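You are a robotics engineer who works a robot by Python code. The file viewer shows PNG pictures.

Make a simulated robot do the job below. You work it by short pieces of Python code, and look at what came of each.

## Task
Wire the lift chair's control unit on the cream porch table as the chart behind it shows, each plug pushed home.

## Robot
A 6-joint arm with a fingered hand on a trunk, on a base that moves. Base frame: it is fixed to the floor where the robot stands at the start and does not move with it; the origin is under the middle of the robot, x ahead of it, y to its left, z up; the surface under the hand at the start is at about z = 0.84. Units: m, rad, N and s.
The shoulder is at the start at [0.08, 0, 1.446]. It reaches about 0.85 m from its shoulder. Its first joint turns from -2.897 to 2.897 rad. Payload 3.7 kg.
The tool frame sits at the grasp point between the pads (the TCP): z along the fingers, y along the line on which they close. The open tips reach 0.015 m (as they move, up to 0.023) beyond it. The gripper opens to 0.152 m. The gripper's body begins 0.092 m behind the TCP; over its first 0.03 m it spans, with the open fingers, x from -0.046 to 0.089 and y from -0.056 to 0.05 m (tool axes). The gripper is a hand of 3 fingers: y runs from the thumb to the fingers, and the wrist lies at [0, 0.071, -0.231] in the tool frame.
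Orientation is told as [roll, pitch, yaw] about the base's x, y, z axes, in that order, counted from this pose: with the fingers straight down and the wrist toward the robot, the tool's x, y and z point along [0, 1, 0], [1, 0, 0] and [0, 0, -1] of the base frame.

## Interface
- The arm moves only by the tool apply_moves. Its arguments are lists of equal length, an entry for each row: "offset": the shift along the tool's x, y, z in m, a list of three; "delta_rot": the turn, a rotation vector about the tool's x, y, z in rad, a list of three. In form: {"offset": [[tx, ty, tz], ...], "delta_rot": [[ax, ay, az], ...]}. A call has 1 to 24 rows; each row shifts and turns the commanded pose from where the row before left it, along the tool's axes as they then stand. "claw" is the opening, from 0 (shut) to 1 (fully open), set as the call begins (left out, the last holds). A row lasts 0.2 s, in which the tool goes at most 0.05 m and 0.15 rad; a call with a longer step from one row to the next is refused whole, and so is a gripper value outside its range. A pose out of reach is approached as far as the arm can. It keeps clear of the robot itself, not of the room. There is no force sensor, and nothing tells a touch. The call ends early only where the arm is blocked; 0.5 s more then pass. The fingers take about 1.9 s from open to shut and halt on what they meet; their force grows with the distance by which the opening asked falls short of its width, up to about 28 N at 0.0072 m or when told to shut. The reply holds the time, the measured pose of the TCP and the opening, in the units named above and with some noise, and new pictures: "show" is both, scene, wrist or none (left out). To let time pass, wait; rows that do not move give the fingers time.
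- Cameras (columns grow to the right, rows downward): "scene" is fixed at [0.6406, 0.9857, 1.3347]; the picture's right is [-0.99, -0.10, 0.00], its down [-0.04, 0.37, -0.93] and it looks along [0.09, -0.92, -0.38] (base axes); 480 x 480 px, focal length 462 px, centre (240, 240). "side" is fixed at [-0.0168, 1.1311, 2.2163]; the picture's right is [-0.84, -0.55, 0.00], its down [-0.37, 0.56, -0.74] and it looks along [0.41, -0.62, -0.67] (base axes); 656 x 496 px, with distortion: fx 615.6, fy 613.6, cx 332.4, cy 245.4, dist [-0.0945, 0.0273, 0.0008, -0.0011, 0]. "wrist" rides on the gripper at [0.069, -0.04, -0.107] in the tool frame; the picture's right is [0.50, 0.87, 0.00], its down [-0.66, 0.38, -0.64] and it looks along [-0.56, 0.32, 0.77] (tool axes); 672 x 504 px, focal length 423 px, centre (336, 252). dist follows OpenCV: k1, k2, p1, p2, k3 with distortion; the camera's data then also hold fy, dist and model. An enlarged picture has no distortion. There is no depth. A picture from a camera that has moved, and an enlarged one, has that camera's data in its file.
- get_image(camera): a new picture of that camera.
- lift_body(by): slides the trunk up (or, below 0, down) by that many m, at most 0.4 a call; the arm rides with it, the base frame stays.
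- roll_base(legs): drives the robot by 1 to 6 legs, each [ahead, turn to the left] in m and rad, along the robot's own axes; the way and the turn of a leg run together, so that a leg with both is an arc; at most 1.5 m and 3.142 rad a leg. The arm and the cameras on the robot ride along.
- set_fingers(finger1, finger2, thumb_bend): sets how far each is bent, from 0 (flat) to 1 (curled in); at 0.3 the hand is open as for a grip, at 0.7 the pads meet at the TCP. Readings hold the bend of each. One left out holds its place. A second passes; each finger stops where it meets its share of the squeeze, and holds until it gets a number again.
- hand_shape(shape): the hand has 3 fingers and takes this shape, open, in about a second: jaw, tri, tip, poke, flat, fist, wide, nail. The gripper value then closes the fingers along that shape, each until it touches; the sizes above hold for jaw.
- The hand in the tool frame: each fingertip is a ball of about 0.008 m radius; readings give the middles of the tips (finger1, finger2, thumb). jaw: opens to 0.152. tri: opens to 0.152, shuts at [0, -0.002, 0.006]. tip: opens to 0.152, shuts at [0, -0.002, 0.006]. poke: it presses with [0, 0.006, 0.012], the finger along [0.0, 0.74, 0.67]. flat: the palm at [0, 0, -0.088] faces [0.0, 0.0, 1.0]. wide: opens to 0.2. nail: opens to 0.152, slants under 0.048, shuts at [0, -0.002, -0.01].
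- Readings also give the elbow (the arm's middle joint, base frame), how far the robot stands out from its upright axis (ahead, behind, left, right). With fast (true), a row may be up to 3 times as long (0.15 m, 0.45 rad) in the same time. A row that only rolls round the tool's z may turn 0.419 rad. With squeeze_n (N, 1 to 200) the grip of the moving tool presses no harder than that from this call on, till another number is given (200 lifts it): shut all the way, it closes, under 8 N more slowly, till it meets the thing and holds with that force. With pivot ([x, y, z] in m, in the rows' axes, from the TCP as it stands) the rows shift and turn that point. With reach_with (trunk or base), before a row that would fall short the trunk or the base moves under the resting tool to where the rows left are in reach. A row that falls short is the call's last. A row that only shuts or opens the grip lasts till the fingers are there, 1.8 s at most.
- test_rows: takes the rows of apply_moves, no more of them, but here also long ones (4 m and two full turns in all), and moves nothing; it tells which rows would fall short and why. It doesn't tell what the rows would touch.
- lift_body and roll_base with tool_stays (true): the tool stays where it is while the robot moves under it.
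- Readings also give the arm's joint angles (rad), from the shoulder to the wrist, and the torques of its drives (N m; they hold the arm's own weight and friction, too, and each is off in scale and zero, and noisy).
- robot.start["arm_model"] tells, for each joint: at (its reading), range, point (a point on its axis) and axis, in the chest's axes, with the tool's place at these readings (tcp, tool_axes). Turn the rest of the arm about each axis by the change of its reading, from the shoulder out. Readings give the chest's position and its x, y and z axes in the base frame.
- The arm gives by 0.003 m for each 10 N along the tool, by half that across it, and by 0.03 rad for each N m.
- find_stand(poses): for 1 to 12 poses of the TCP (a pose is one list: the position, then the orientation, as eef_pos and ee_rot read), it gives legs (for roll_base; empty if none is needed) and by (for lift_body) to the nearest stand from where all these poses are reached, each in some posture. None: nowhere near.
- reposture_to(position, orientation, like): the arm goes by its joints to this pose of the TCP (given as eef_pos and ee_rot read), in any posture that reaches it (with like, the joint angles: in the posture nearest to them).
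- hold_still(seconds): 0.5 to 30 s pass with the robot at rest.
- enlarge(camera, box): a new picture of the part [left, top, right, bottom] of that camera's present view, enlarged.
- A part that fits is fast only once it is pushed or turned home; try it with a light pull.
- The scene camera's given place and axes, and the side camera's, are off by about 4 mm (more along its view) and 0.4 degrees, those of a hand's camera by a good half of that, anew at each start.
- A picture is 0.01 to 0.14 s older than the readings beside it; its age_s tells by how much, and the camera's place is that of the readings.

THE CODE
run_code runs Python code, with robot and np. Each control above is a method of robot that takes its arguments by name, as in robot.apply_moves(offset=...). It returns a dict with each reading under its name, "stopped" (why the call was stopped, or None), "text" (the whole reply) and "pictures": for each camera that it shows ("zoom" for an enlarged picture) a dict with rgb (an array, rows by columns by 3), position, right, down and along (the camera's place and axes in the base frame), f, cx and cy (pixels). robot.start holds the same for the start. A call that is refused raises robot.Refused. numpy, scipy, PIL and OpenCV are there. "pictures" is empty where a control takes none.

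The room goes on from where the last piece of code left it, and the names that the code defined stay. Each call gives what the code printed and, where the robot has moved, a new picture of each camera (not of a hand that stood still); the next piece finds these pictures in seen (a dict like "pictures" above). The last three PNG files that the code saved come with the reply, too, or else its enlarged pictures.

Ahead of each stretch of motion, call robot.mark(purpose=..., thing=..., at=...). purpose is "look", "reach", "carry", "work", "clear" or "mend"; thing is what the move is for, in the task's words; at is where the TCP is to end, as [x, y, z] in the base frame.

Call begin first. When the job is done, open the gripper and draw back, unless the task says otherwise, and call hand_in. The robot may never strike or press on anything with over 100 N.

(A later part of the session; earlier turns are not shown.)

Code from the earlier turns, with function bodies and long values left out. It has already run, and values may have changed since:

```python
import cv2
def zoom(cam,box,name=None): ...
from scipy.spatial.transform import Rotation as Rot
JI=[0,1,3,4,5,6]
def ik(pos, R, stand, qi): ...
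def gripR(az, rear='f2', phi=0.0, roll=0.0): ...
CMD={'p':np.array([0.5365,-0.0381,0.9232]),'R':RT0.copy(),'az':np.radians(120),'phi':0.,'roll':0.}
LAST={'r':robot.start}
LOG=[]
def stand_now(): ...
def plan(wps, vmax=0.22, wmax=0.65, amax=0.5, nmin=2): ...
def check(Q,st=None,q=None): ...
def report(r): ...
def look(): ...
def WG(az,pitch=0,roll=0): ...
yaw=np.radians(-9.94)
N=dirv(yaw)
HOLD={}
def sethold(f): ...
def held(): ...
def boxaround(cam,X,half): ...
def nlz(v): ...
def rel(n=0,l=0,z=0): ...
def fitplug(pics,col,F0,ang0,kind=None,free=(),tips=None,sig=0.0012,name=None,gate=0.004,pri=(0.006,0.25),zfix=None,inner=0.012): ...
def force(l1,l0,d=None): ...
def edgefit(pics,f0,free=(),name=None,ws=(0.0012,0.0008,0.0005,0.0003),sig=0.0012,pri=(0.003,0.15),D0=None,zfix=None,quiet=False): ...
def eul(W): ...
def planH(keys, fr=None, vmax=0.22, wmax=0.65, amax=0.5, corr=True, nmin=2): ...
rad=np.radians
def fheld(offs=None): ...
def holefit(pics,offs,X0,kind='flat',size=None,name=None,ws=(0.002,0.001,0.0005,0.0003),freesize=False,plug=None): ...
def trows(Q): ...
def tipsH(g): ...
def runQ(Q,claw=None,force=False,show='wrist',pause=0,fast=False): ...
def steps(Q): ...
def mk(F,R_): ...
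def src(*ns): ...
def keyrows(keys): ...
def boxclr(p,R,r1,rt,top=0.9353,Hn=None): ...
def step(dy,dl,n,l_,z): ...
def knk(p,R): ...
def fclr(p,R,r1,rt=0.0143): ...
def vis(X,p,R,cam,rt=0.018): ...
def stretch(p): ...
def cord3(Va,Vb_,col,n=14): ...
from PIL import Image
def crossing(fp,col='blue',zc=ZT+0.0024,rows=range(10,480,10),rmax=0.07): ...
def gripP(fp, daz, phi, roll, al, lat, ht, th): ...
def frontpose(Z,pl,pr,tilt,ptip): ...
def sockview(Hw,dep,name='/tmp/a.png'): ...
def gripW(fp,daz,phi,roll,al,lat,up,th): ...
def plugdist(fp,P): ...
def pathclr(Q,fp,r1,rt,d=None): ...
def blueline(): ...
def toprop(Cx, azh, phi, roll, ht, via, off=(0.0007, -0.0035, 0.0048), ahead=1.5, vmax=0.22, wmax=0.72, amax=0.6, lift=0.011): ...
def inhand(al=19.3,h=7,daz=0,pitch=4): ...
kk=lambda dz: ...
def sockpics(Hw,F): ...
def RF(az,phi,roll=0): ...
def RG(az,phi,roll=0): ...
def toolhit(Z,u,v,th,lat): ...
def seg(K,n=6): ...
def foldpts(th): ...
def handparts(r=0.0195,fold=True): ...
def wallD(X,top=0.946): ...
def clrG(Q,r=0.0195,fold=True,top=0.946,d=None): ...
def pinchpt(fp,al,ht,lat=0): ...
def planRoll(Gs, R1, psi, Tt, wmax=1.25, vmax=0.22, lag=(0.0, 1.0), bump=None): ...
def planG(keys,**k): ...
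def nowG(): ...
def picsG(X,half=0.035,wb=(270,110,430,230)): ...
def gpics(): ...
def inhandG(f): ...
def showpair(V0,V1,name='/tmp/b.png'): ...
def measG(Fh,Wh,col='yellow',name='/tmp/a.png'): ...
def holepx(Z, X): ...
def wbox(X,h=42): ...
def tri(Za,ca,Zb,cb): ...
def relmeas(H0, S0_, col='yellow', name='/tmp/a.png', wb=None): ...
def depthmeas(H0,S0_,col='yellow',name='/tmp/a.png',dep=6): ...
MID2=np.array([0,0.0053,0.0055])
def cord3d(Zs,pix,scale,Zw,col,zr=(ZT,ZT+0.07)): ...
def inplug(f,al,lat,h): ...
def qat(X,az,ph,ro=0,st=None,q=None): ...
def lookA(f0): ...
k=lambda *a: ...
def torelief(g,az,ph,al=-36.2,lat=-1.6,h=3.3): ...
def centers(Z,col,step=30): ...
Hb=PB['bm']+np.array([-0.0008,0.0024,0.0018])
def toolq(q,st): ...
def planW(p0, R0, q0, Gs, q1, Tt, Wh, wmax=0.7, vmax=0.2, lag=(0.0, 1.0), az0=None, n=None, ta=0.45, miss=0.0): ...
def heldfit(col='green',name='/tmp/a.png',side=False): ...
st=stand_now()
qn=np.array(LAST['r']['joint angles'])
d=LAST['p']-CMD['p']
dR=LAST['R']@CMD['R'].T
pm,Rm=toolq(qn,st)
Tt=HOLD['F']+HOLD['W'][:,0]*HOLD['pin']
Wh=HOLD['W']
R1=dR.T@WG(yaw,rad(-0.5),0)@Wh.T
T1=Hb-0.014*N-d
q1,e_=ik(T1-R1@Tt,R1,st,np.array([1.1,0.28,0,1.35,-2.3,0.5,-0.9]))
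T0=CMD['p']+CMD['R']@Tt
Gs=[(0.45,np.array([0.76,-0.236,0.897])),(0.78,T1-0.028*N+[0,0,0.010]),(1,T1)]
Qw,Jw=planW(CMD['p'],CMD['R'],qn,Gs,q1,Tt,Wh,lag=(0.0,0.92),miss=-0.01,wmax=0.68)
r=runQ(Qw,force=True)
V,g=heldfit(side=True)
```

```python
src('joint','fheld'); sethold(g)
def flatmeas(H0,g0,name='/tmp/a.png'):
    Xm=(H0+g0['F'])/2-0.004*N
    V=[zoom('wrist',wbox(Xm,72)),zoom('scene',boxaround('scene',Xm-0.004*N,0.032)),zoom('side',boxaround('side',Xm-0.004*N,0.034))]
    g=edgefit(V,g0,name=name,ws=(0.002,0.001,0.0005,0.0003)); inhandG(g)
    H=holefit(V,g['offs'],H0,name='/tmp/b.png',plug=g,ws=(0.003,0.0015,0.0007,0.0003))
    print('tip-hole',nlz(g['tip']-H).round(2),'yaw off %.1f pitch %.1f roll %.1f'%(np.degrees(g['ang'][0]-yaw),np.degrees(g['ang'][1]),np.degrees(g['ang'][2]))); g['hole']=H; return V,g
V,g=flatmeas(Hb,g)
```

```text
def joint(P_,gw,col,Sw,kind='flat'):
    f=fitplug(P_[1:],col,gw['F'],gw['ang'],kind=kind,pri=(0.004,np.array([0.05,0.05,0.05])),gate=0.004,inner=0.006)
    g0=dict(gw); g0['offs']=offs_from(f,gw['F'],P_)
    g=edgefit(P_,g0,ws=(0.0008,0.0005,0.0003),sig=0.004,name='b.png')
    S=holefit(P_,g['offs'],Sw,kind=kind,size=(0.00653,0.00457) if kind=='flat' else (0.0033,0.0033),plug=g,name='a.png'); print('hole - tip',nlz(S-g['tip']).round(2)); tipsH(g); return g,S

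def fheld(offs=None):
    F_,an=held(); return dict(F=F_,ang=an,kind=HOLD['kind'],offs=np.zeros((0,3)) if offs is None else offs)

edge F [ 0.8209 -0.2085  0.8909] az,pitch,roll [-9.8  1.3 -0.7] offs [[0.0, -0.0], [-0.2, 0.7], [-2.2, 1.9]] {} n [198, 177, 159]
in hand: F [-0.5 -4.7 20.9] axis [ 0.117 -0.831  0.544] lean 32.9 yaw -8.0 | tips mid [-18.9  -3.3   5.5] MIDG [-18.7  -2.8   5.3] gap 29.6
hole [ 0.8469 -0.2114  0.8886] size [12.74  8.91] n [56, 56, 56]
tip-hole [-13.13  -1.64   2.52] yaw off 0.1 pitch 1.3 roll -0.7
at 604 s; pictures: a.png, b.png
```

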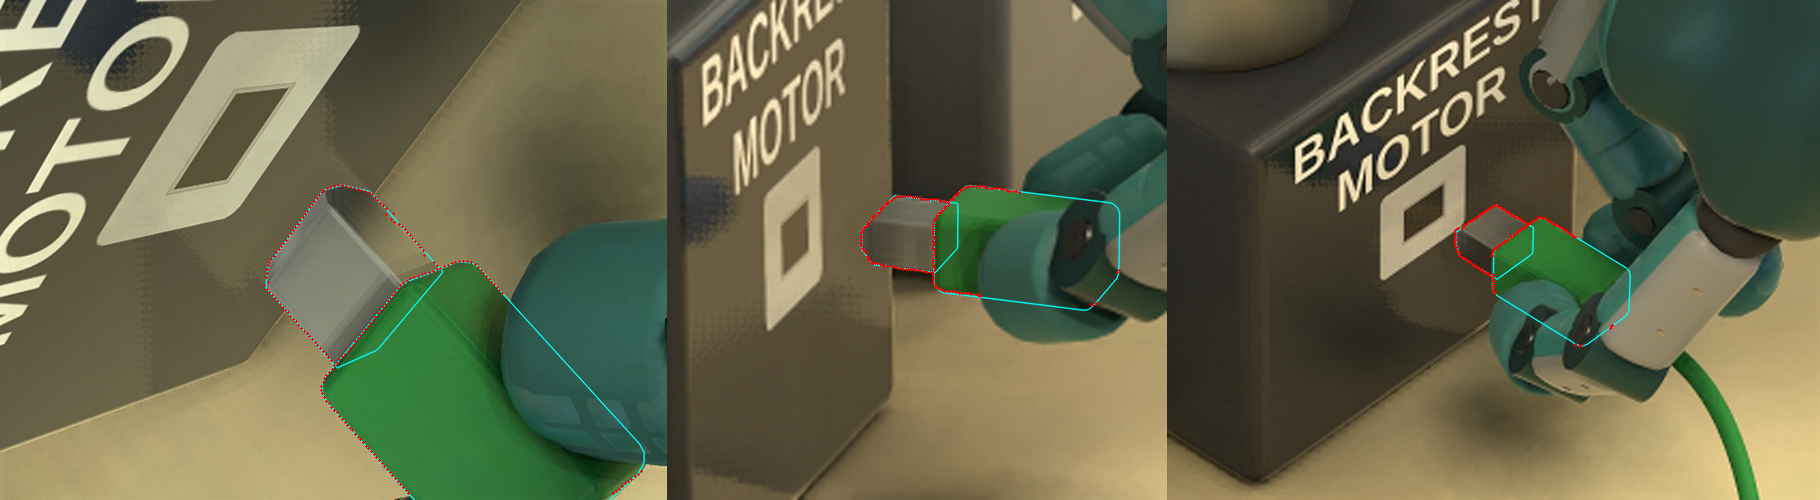

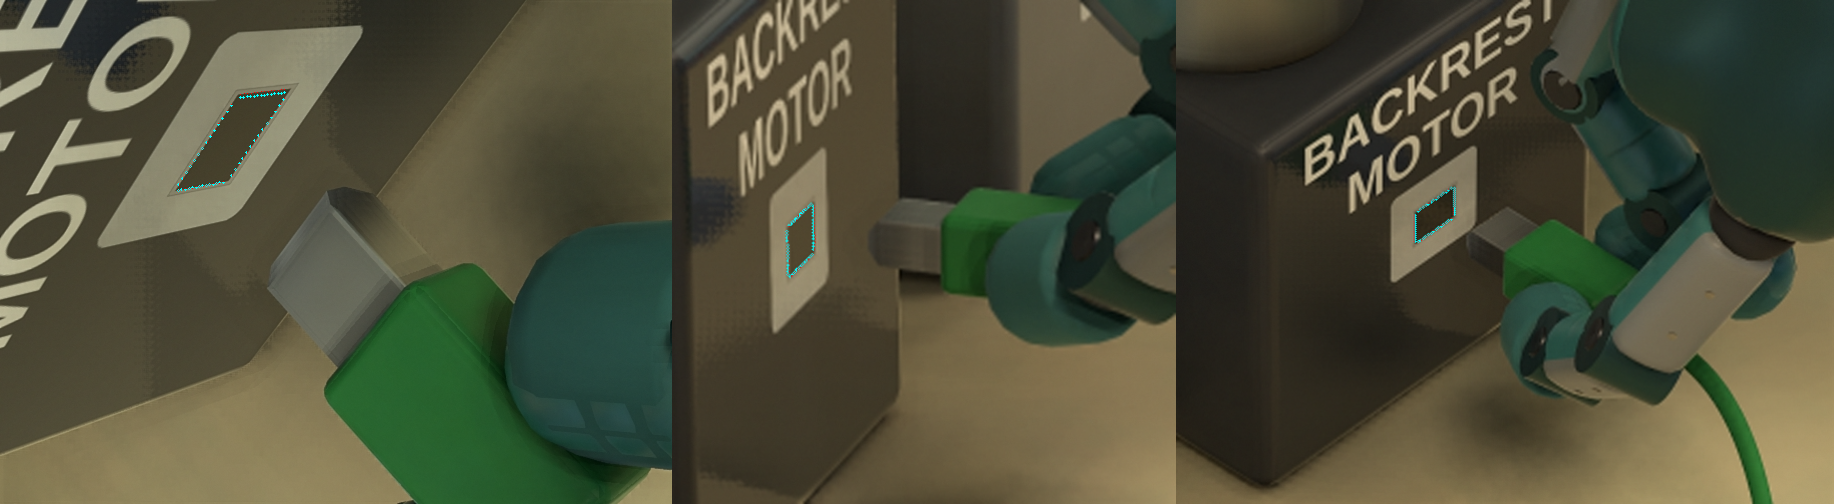

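```python
sethold(g); Hb=g['hole']
Q=planH([(Hb-0.0025*N,yaw,rad(-0.5),0)],vmax=0.04,amax=0.2); print(check(Q))
robot.mark(purpose='work',thing='green plug into the backrest motor',at=(Q[-1][:3]+0.014*N).tolist())
r=runQ(Q); REF=LOG[-1]
g0=fheld(g['offs']); V,g=flatmeas(Hb,g0)
```

```text
{'n': 3, 'margin': 0.409, 'err': 0.0, 'jump': 0.04, 'q': array([ 1.14,  0.19,  1.46, -2.32,  0.55, -0.85])}
t 605.3 stop None eef [ 0.8157 -0.2083  0.9029] cam-cmd [ 3.2 -2.1  1.9] mm rot [ 0.26  0.27 -0.13] deg eef-cmd [ 2.8 -0.8  1.3]
  bend [0.66, 0.65, 1.0] tips [[0.0152, 0.008, 0.0056], [-0.0144, 0.0086, 0.0058], [-0.0005, 0.0295, -0.04]] q [1.145, 0.19, 0.0, 1.468, -2.327, 0.562, -0.84] tau [-0.71, 9.36, 1.03, 6.13, 0.24, -0.73, 0.11]
edge F [ 0.8314 -0.2096  0.8885] az,pitch,roll [-9.8 -0.4  1.1] offs [[0.0, -0.0], [0.3, 0.8], [-1.5, 2.1]] {} n [215, 170, 161]
in hand: F [-0.6 -4.7 20.9] axis [ 0.113 -0.83   0.546] lean 33.1 yaw -7.8 | tips mid [-19.   -3.2   5.6] MIDG [-18.8  -2.7   5.4] gap 29.6
hole [ 0.8465 -0.212   0.8883] size [12.9   8.81] n [44, 41, 36]
tip-hole [-2.27 -0.19  0.09] yaw off 0.1 pitch -0.4 roll 1.1
at 605 s; pictures: scene, wrist, side, a.png, b.png
```

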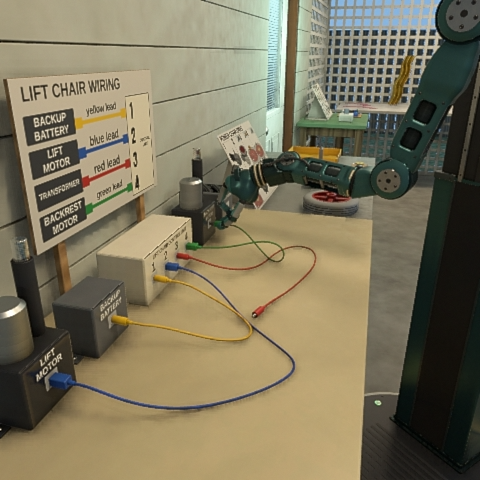

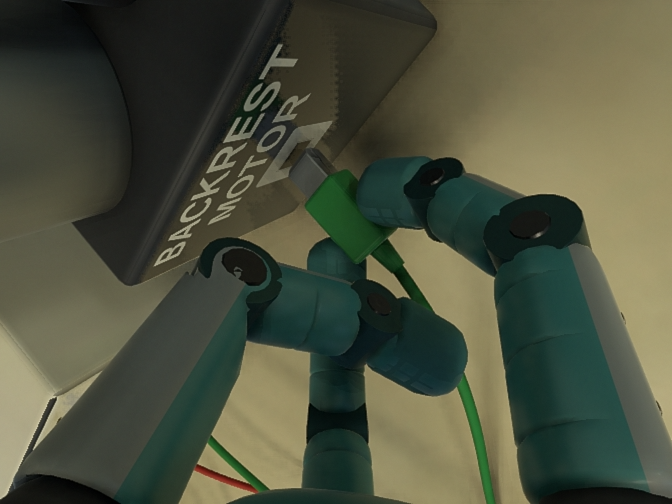

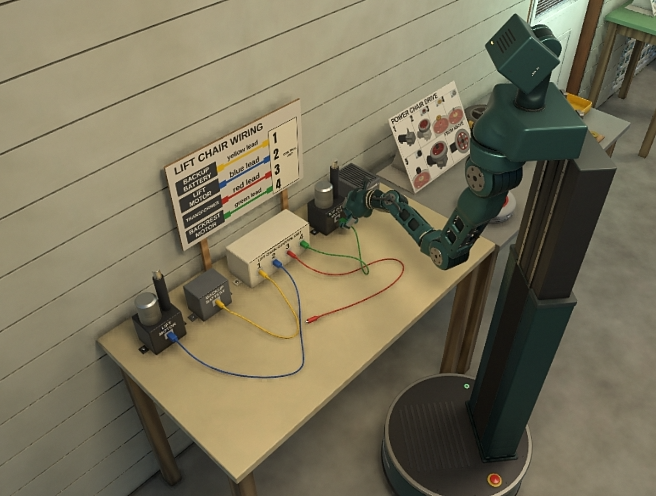

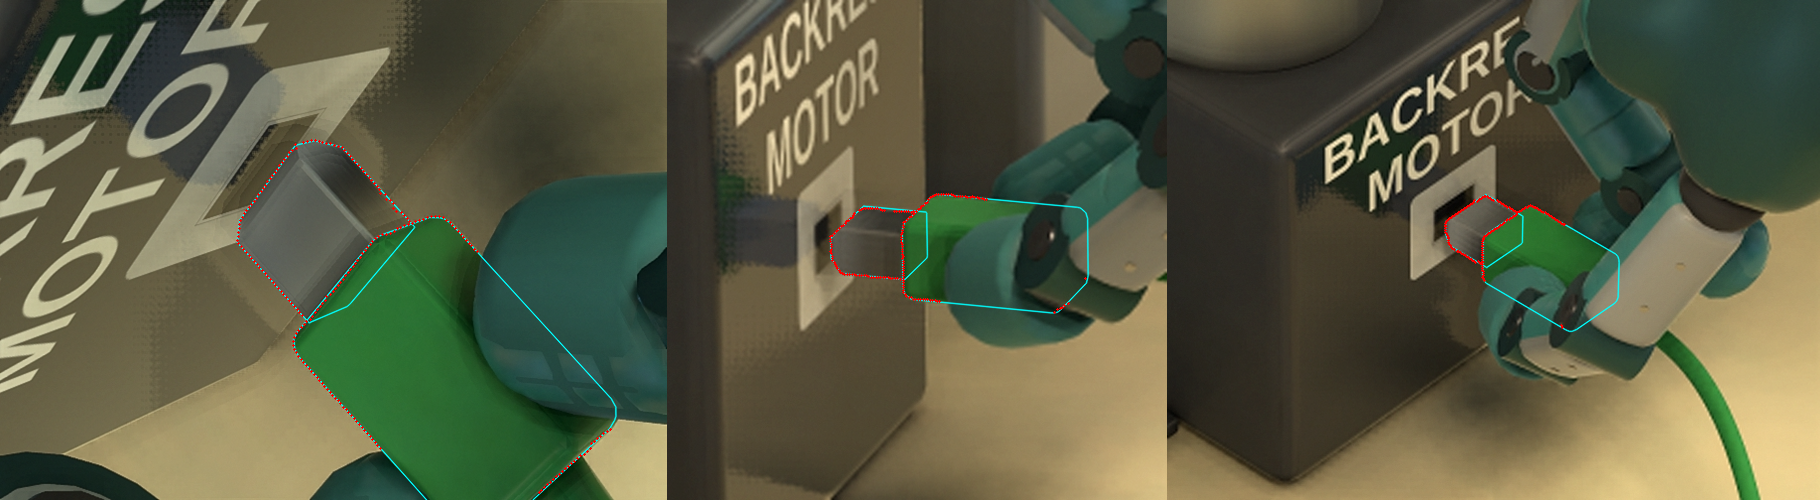

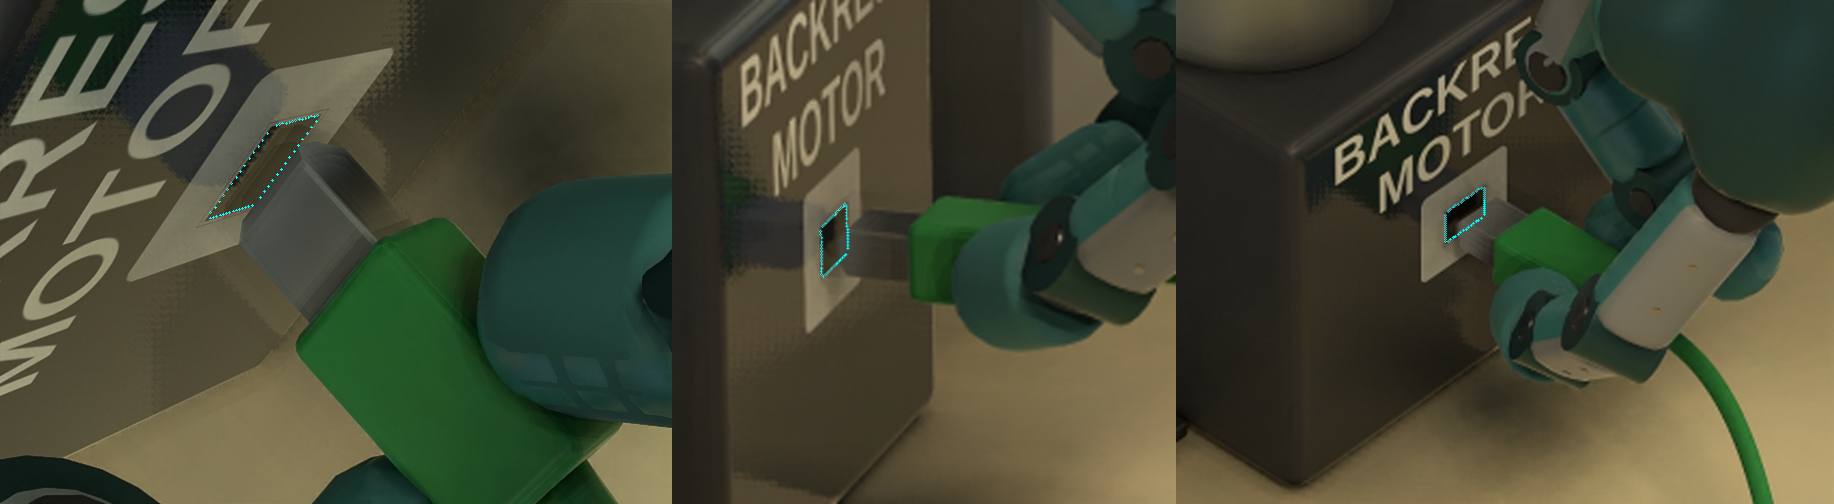

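```python
sethold(g); Hb=g['hole']; gS=g; D0=LAST['p']-CMD['p']
Q=plan([rel(11.5,0.2,-0.1)],vmax=0.02,amax=0.1); r=runQ(Q); force(LOG[-1],REF); print('defl',nlz(LAST['p']-CMD['p']-D0).round(1))
def flatdepth(H0,g0,name='/tmp/a.png'):
    V=[zoom('wrist',wbox(H0-0.012*N,72)),zoom('scene',boxaround('scene',H0-0.014*N,0.032)),zoom('side',boxaround('side',H0-0.014*N,0.034))]
    g=fitplug(V,'green',g0['F'],g0['ang'],pri=(0.004,np.array([0.15,0.15,0.1])),name=name); inhandG(g); o=g['offs']-gS['offs']
    Fs=g['F']-o[1,0]*V[1]['right']-o[1,1]*V[1]['down']
    print('F-hole wrist',nlz(g['F']-H0).round(1),'scene',nlz(Fs-H0).round(1),'yaw off %.1f pitch %.1f'%(np.degrees(g['ang'][0]-yaw),np.degrees(g['ang'][1])))
    Image.fromarray(np.hstack([cv2.resize(stretch(Z),(Z['rgb'].shape[1]*560//Z['rgb'].shape[0],560),interpolation=cv2.INTER_CUBIC) for Z in V])).save('/tmp/b.png'); return V,g
V,g=flatdepth(Hb,fheld())
```

```text
t 606.6 stop None eef [ 0.8262 -0.2095  0.9018] cam-cmd [ 2.6 -1.8  0.4] mm rot [ 0.34  0.52 -0.  ] deg eef-cmd [ 2.  -0.2  0.3]
  bend [0.66, 0.65, 1.0] tips [[0.0139, 0.0079, 0.0063], [-0.0144, 0.0086, 0.0058], [-0.0005, 0.0295, -0.04]] q [1.136, 0.225, 0.0, 1.417, -2.327, 0.55, -0.841] tau [-1.31, 12.05, 0.94, 7.15, 0.41, -0.95, 0.11]
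dtau [-0.6   2.69  1.02  0.17 -0.22  0.  ] per N along n [-0.086  0.479  0.167  0.043 -0.12  -0.013] F(n,l,z) [1.7 0.4 1.4] n only 3.1
defl [-0.6  0.2 -1.4]
fit F [ 0.8403 -0.2117  0.8899] az,pitch,roll [-9.7  2.1 -1.2] offs [[0.0, -0.0], [0.2, -1.1], [-1.4, 0.4]] {} n [140, 178, 123] ok True
in hand: F [ 0.1 -4.8 17.4] axis [ 0.112 -0.856  0.505] lean 30.3 yaw -7.4 | tips mid [-16.9  -1.7   3.1] MIDG [-16.9  -1.9   3.2] gap 28.3
F-hole wrist [-6.2 -0.8  1.6] scene [-6.4 -0.1 -0.2] yaw off 0.3 pitch 2.1
at 607 s; pictures: scene, wrist, side, a.png
```

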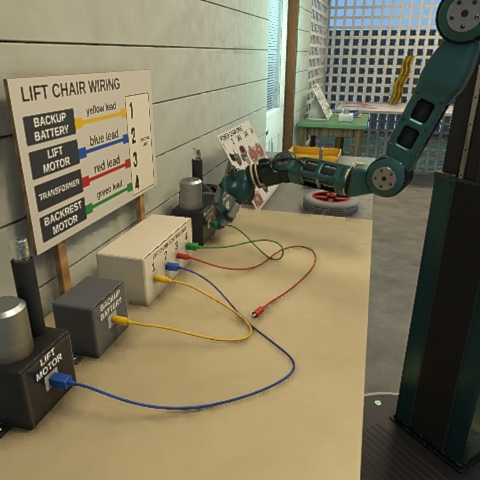

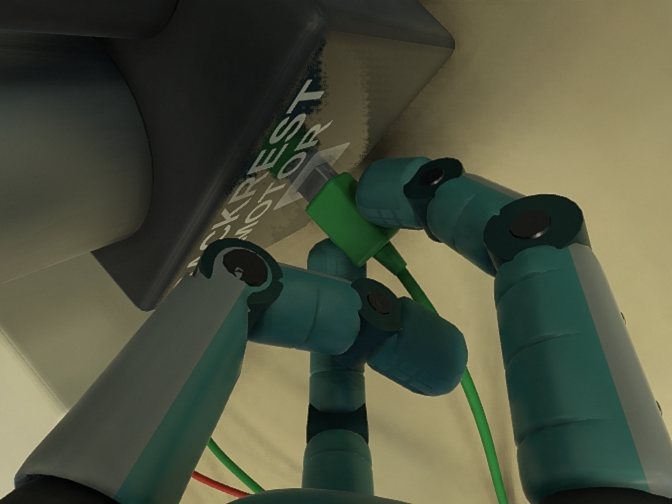

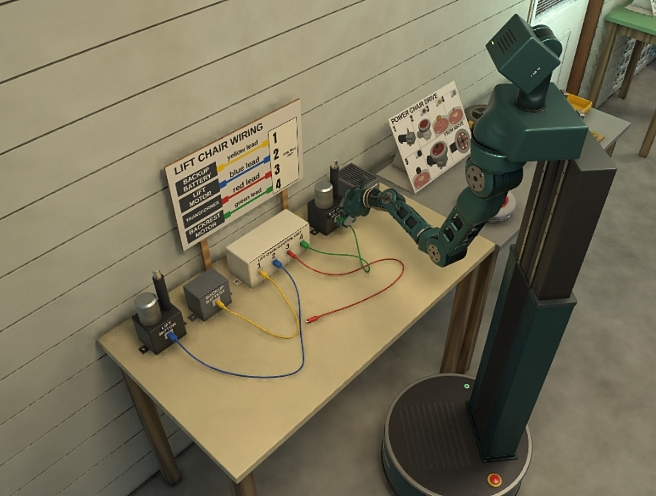

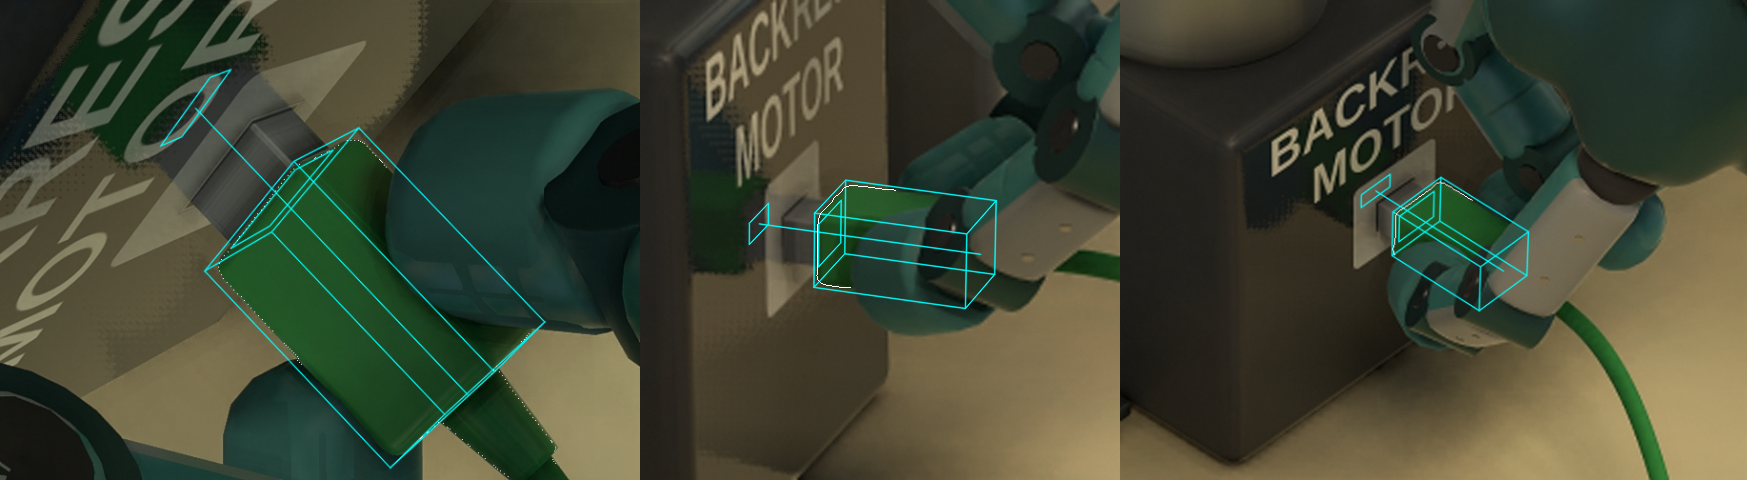

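```python
sethold(g)
Q=plan([rel(5.5,0,0.8)],vmax=0.02,amax=0.1); r=runQ(Q); force(LOG[-1],REF); print('defl',nlz(LAST['p']-CMD['p']-D0).round(1))
V,g=flatdepth(Hb,fheld())
```

```text
t 607.5 stop None eef [ 0.8308 -0.2097  0.9022] cam-cmd [ 1.6 -0.7  1.2] mm rot [ 0.31  0.48 -0.03] deg eef-cmd [ 1.1  0.5 -0.1]
  bend [0.66, 0.66, 0.99] tips [[0.0133, 0.0083, 0.0066], [-0.0147, 0.0076, 0.0061], [-0.0005, 0.0295, -0.04]] q [1.131, 0.241, 0.0, 1.396, -2.327, 0.543, -0.841] tau [-1.83, 12.16, 0.91, 7.31, 0.64, -0.97, 0.06]
dtau [-1.12  2.8   1.18  0.4  -0.24 -0.05] per N along n [-0.085  0.48   0.169  0.042 -0.12  -0.013] F(n,l,z) [3.  1.1 1.3] n only 3.9
defl [-1.8  1.1 -0.6]
fit F [ 0.8402 -0.2107  0.8907] az,pitch,roll [-8.7 -0.5 -1.2] offs [[-0.0, -0.0], [1.1, -1.2], [-1.2, 0.6]] {} n [168, 167, 91] ok True
in hand: F [-0.5 -0.5 15.6] axis [ 0.095 -0.833  0.545] lean 33.0 yaw -6.5 | tips mid [-12.1  -1.    3. ] MIDG [-12.5  -1.8   3.2] gap 28.0
F-hole wrist [-6.4  0.2  2.4] scene [-5.8  1.2  0.5] yaw off 1.2 pitch -0.5
at 607 s; pictures: scene, wrist, side, a.png
```

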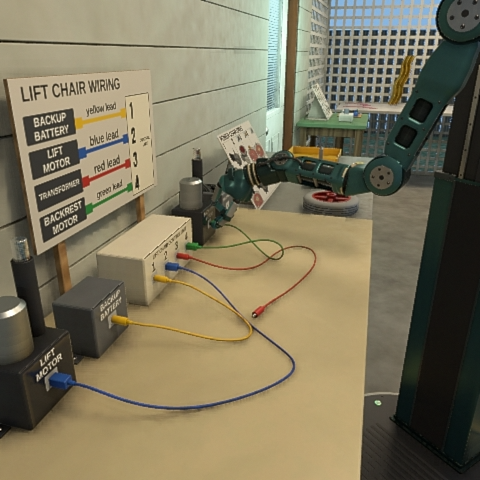

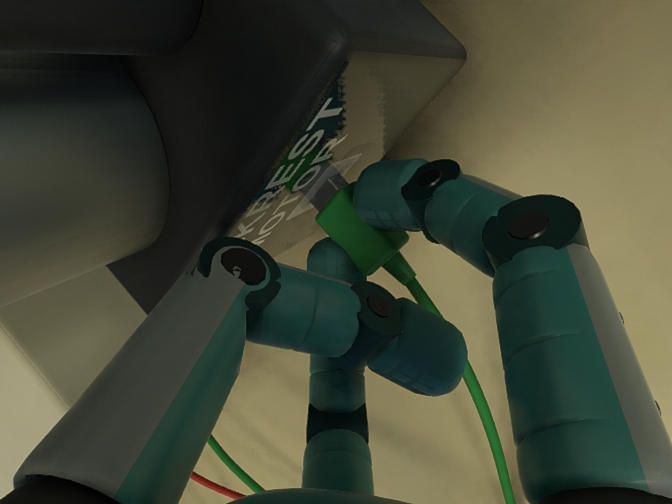

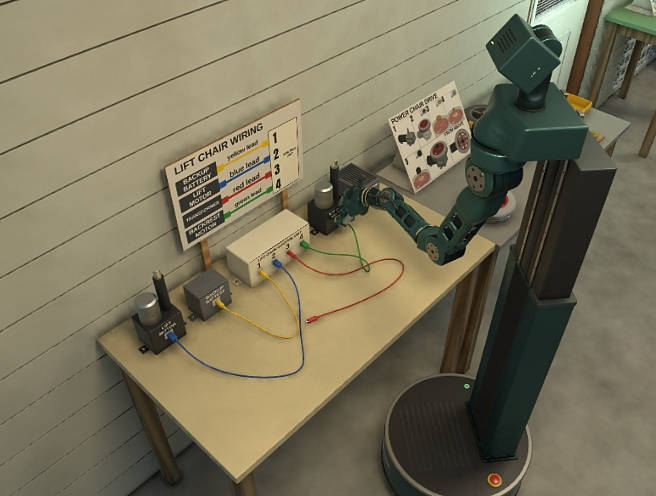

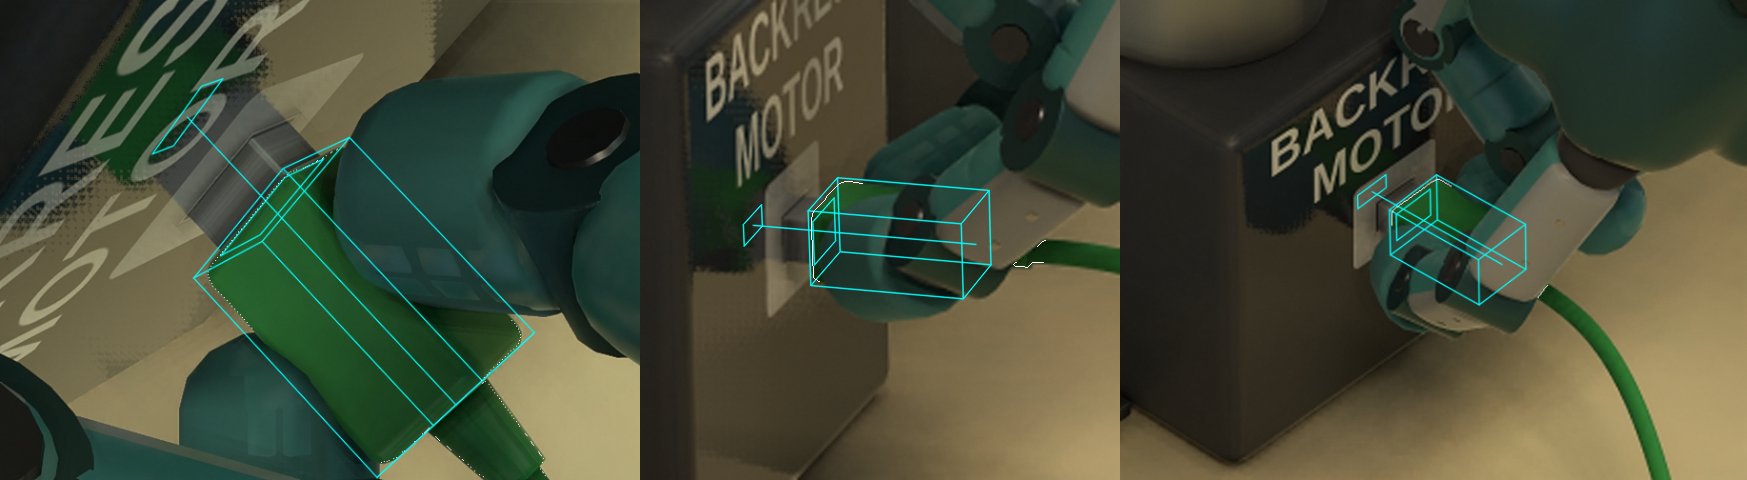

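```python
Q=plan([rel(-1.4,0,0)],vmax=0.02,amax=0.1); r=runQ(Q); force(LOG[-1],REF)
r=robot.set_fingers(finger1=0.63,finger2=0.63); report(r); look(); REF=LOG[-1]; print('defl',nlz(LAST['p']-CMD['p']-D0).round(1))
V,g=flatdepth(Hb,g); tipsH(g)
```

```text
t 608.2 stop None eef [ 0.8307 -0.2096  0.9027] cam-cmd [ 3.  -0.9  1.7] mm rot [ 0.31  0.42 -0.02] deg eef-cmd [2.4 0.4 0.4]
  bend [0.66, 0.66, 1.0] tips [[0.0133, 0.0083, 0.0066], [-0.0147, 0.0076, 0.0061], [-0.0005, 0.0295, -0.04]] q [1.133, 0.239, 0.0, 1.403, -2.327, 0.545, -0.84] tau [-0.41, 10.69, 1.03, 6.51, 0.4, -0.93, -0.02]
dtau [ 0.3   1.33  0.38  0.16 -0.2  -0.13] per N along n [-0.086  0.478  0.167  0.042 -0.12  -0.013] F(n,l,z) [ 1.2 -0.2  0.7] n only 2.2
t 609.2 stop None eef [ 0.8312 -0.2096  0.9026] eef-cmd [2.9 0.4 0.3]
  bend [0.63, 0.63, 1.0] tips [[0.0187, 0.0105, 0.0059], [-0.0187, 0.0119, 0.0057], [0.0002, 0.0287, -0.0397]] q [1.133, 0.239, 0.0, 1.401, -2.325, 0.543, -0.843] tau [-0.43, 9.74, 1.12, 6.06, 0.23, -0.62, 0.1]
cam-cmd [ 3.4 -0.9  1.7] rot [ 0.31  0.38 -0.02]
defl [ 0.   1.2 -0.2]
fit F [ 0.8403 -0.2107  0.8908] az,pitch,roll [-9.8 -0.5 -1.6] offs [[0.0, -0.0], [1.0, -1.1], [-1.1, 0.9]] {} n [139, 153, 126] ok True
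in hand: F [-0.4 -0.  15.7] axis [ 0.114 -0.83   0.545] lean 33.1 yaw -7.9 | tips mid [-14.7  -2.2   2. ] MIDG [-12.1  -2.    3.5] gap 37.4
F-hole wrist [-6.3  0.2  2.5] scene [-5.8  1.1  0.8] yaw off 0.1 pitch -0.5
f1 [-11.9 -20.7   1.5] over table 54.3
f2 [-17.5  16.3   2.6] over table 54.4
at 609 s; pictures: scene, wrist, side, a.png
```

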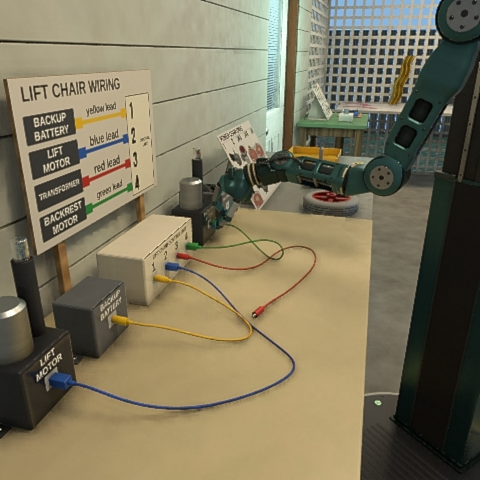

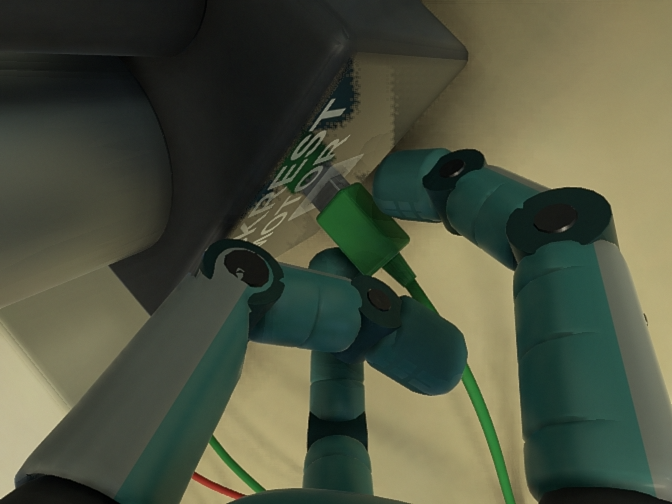

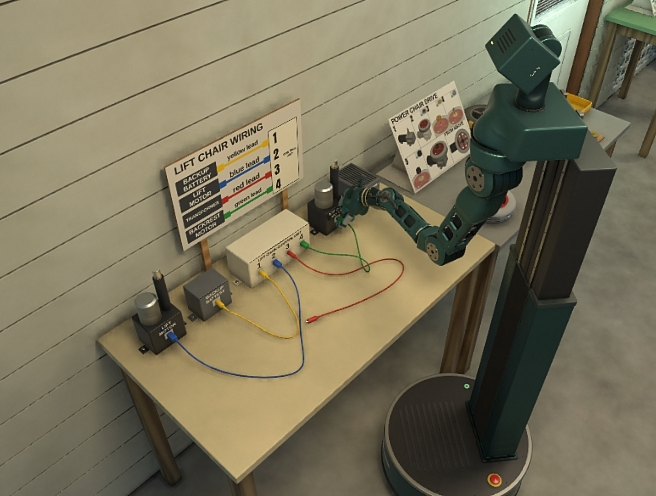

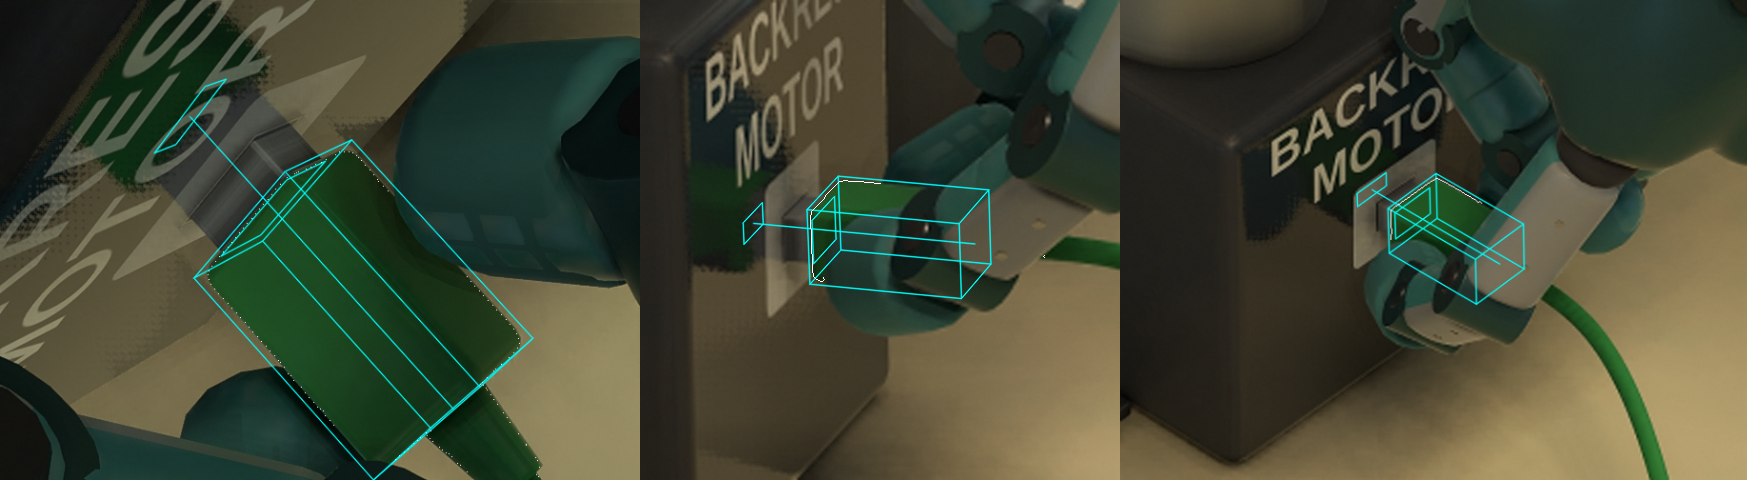

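```python
gP=g; Q=torelief(g,-9.8,34,al=-37,lat=-1.6,h=3.3); print(check(Q)); r=runQ(Q); REF=LOG[-1]
V,g=flatdepth(Hb,g); tipsH(g); print('MID2',(g['W'].T@(LAST['p']+LAST['R']@MID2-g['F'])*1000).round(1))
```

```text
{'n': 4, 'margin': 0.301, 'err': 0.0, 'jump': 0.1, 'q': array([ 1.09,  0.12,  1.53, -2.56,  0.42, -0.61])}
t 610.6 stop None eef [ 0.8036 -0.2066  0.901 ] cam-cmd [ 5.6 -3.2  2.4] mm rot [0.17 0.4  0.35] deg eef-cmd [ 2.9 -1.5  0.7]
  bend [0.63, 0.63, 1.0] tips [[0.0187, 0.0105, 0.0059], [-0.0187, 0.0119, 0.0057], [0.0002, 0.0287, -0.0397]] q [1.094, 0.127, 0.0, 1.536, -2.553, 0.449, -0.613] tau [-0.08, 8.49, 0.98, 5.99, 0.12, -0.78, 0.03]
fit F [ 0.842  -0.2123  0.8911] az,pitch,roll [-9.6 -0.8 -1.1] offs [[0.0, 0.0], [-0.3, -1.9], [-1.4, -0.8]] {} n [146, 153, 185] ok True
in hand: F [ -1.9 -23.2  29.7] axis [ 0.004 -0.821  0.571] lean 34.8 yaw -0.3 | tips mid [-41.9  -2.   -0.1] MIDG [-39.3  -2.    1.5] gap 37.4
F-hole wrist [-4.4 -1.1  2.8] scene [-5.2 -0.2  0.2] yaw off 0.3 pitch -0.8
f1 [-41.2 -20.7  -0.1] over table 53.3
f2 [-42.6  16.7  -0.1] over table 52.6
MID2 [-37.2  -2.1   3.6]
at 611 s; pictures: scene, wrist, side, a.png
```

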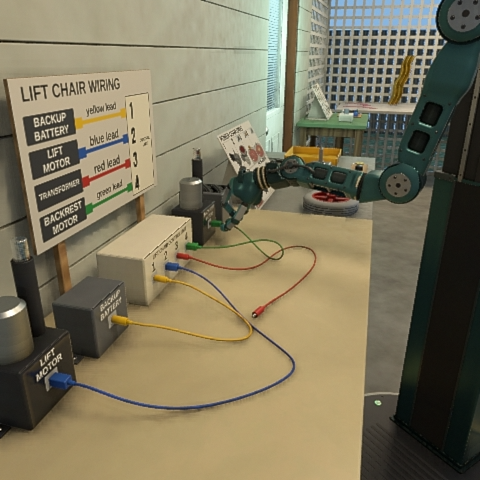

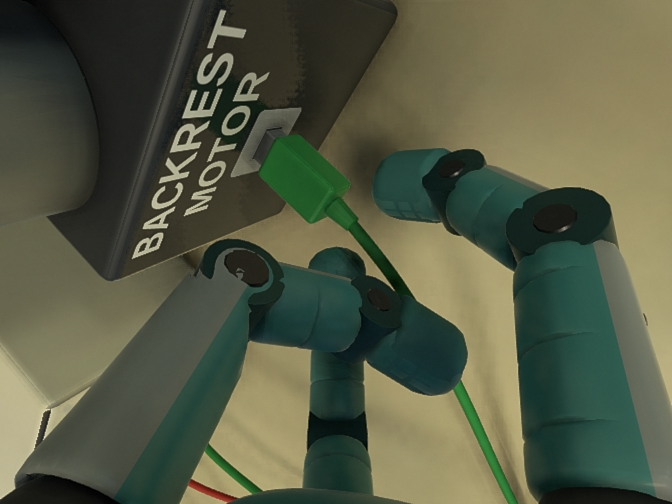

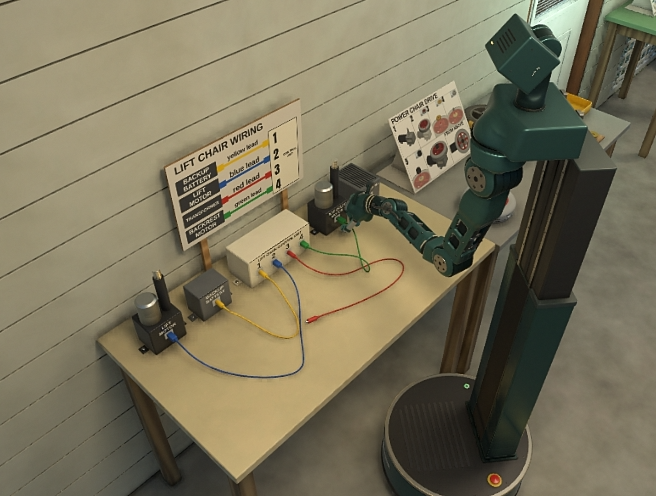

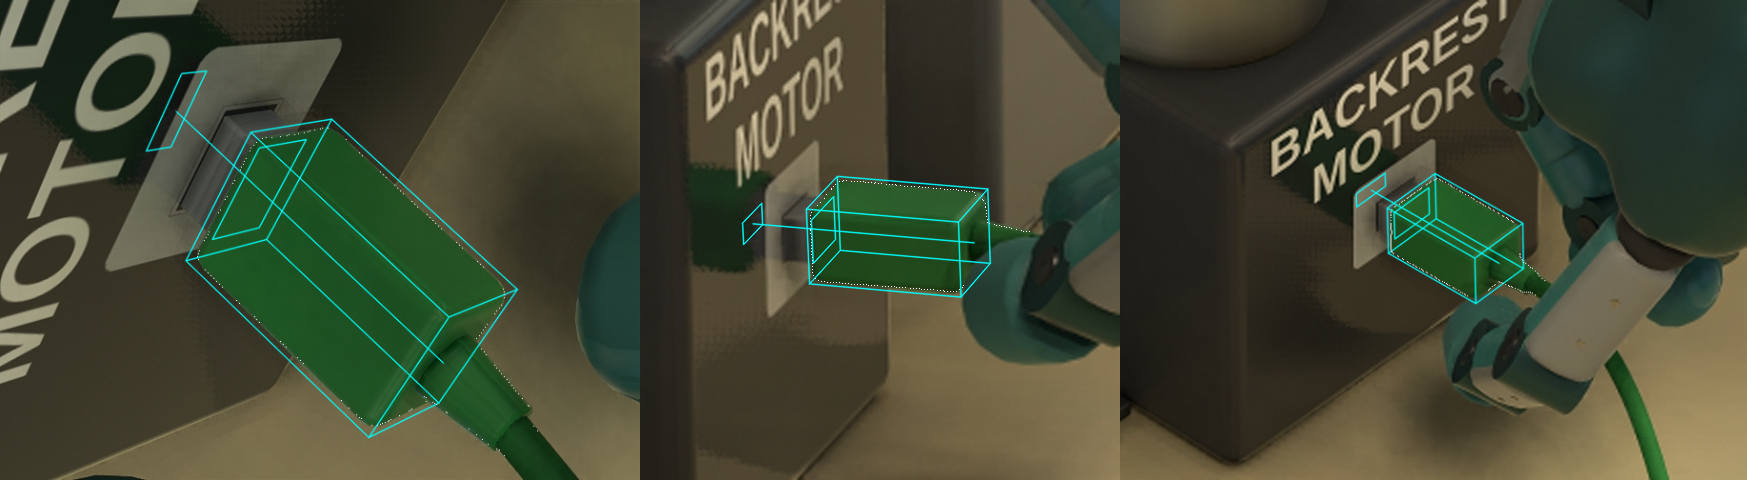

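```python
D0=LAST['p']-CMD['p']; r=robot.set_fingers(finger1=0.76,finger2=0.76); report(r); look(); force(LOG[-1],REF)
V,g=flatdepth(Hb,g); tipsH(g)
```

```text
t 611.9 stop None eef [ 0.8028 -0.2061  0.9017] eef-cmd [ 2.1 -1.   1.4]
  bend [0.71, 0.71, 1.0] tips [[0.0083, 0.0044, 0.0038], [-0.0068, 0.003, 0.0034], [0.0004, 0.0294, -0.0424]] q [1.094, 0.126, 0.0, 1.538, -2.553, 0.45, -0.613] tau [-0.93, 10.07, 1.36, 6.93, 0.18, -1.11, 0.06]
cam-cmd [ 4.4 -2.2  0.7] rot [0.27 0.56 0.46]
dtau [-0.85  1.58  0.94  0.06 -0.33  0.03] per N along n [-0.087  0.484  0.16   0.037 -0.124 -0.003] F(n,l,z) [1.7 0.3 1.1] n only 3.0
fit F [ 0.8415 -0.2118  0.8898] az,pitch,roll [-8.8 -1.2 -1.4] offs [[0.0, -0.0], [0.1, -0.4], [-1.5, 0.7]] {} n [133, 132, 136] ok True
in hand: F [ -1.5 -24.2  29.7] axis [-0.009 -0.819  0.573] lean 35.0 yaw 0.6 | tips mid [-37.8  -2.    5.4] MIDG [-40.1  -1.1   0.9] gap 15.2
F-hole wrist [-5.  -0.7  1.5] scene [-5.3 -0.2  0.4] yaw off 1.1 pitch -1.2
f1 [-38.3  -9.5   4.6] over table 56.8
f2 [-37.3   5.5   6.1] over table 57.9
at 612 s; pictures: scene, wrist, side, a.png
```

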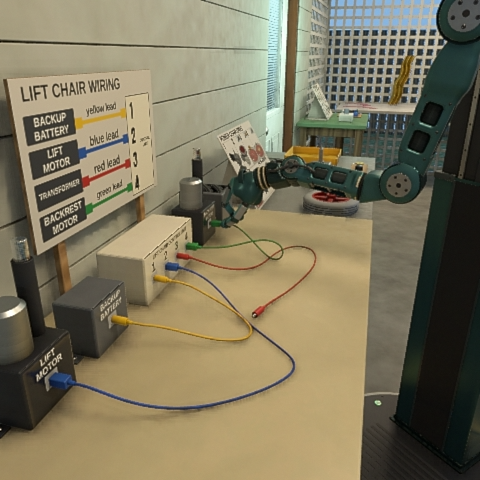

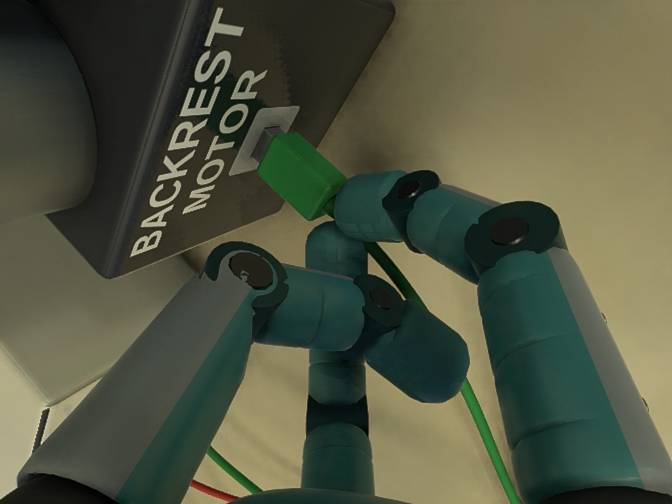

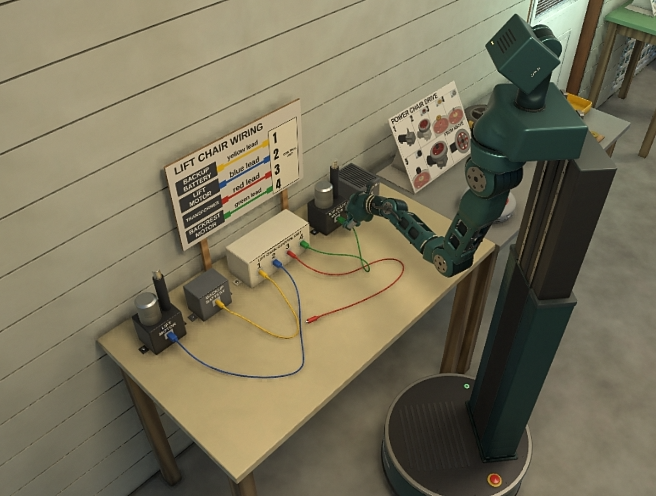

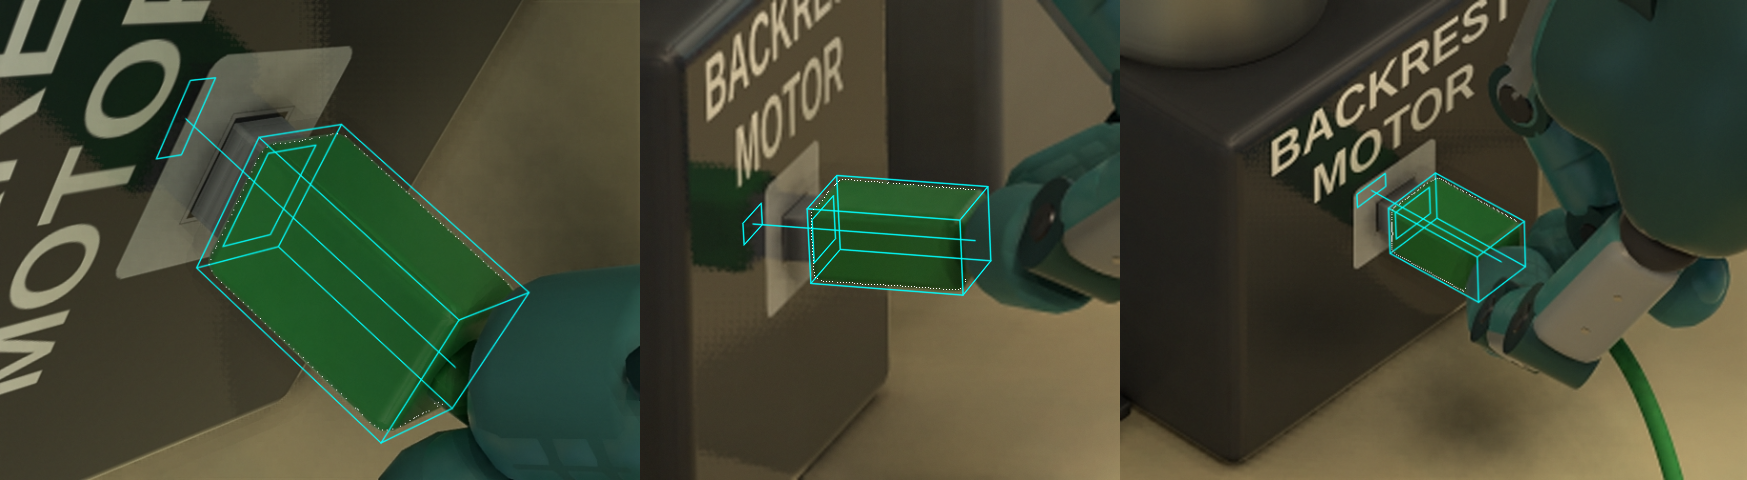

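```python
for l in LOG[-75:]:
    if l['bend'][0]>0.675 and l['bend'][2]>0.9: print(round(l['t'],1),l['bend'],l['fingertips'][:2])
X=LAST['p']+LAST['R']@MID2
V=[zoom('wrist',(300,160,420,270)),zoom('scene',boxaround('scene',X,0.028)),zoom('side',boxaround('side',X,0.03))]
Image.fromarray(np.hstack([cv2.resize(stretch(Z),(Z['rgb'].shape[1]*560//Z['rgb'].shape[0],560),interpolation=cv2.INTER_CUBIC) for Z in V])).save('/tmp/c.png')
```

```text
523.0 [0.68, 0.68, 1.0] [[0.0117, 0.006, 0.0053], [-0.0106, 0.0058, 0.007]]
524.1 [0.68, 0.67, 1.0] [[0.0108, 0.0056, 0.0075], [-0.0106, 0.0058, 0.007]]
530.2 [0.68, 0.64, 1.0] [[0.0107, 0.0053, 0.006], [-0.0147, 0.0085, 0.0096]]
531.1 [0.68, 0.64, 1.0] [[0.0107, 0.0053, 0.006], [-0.0147, 0.0085, 0.0096]]
532.4 [0.68, 0.67, 1.0] [[0.0102, 0.006, 0.0055], [-0.0108, 0.0057, 0.007]]
540.2 [0.68, 0.67, 1.0] [[0.011, 0.0068, 0.0058], [-0.0118, 0.0071, 0.0073]]
541.9 [0.68, 0.67, 1.0] [[0.011, 0.0068, 0.0058], [-0.0118, 0.0071, 0.0073]]
544.6 [0.68, 0.68, 1.0] [[0.0103, 0.0051, 0.0059], [-0.0111, 0.006, 0.0058]]
548.6 [0.71, 0.7, 1.0] [[0.0073, 0.0049, 0.0027], [-0.0078, 0.0051, 0.0029]]
549.9 [0.71, 0.7, 1.0] [[0.0072, 0.0046, 0.0025], [-0.0093, 0.0053, 0.0031]]
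550.5 [0.71, 0.7, 1.0] [[0.0072, 0.0046, 0.0025], [-0.0093, 0.0053, 0.0031]]
551.6 [0.71, 0.71, 1.0] [[0.006, 0.0035, 0.0023], [-0.0073, 0.0055, 0.0027]]
569.8 [0.68, 0.68, 1.0] [[0.0121, 0.0073, 0.0055], [-0.0105, 0.0058, 0.0057]]
573.2 [0.71, 0.7, 1.0] [[0.0081, 0.0037, 0.003], [-0.007, 0.0045, 0.0039]]
574.7 [0.71, 0.71, 1.0] [[0.0076, 0.0036, 0.0031], [-0.0082, 0.0048, 0.0025]]
575.6 [0.71, 0.7, 1.0] [[0.0077, 0.004, 0.0031], [-0.0085, 0.0048, 0.0035]]
576.4 [0.71, 0.71, 1.0] [[0.0081, 0.0036, 0.0021], [-0.0065, 0.0036, 0.0023]]
581.1 [0.7, 0.7, 1.0] [[0.0081, 0.005, 0.0058], [-0.0083, 0.0042, 0.0066]]
583.7 [0.7, 0.7, 1.0] [[0.0081, 0.005, 0.0058], [-0.0083, 0.0042, 0.0066]]
611.9 [0.71, 0.71, 1.0] [[0.0083, 0.0044, 0.0038], [-0.0068, 0.003, 0.0034]]
at 612 s; pictures: none, as the robot has not moved
```

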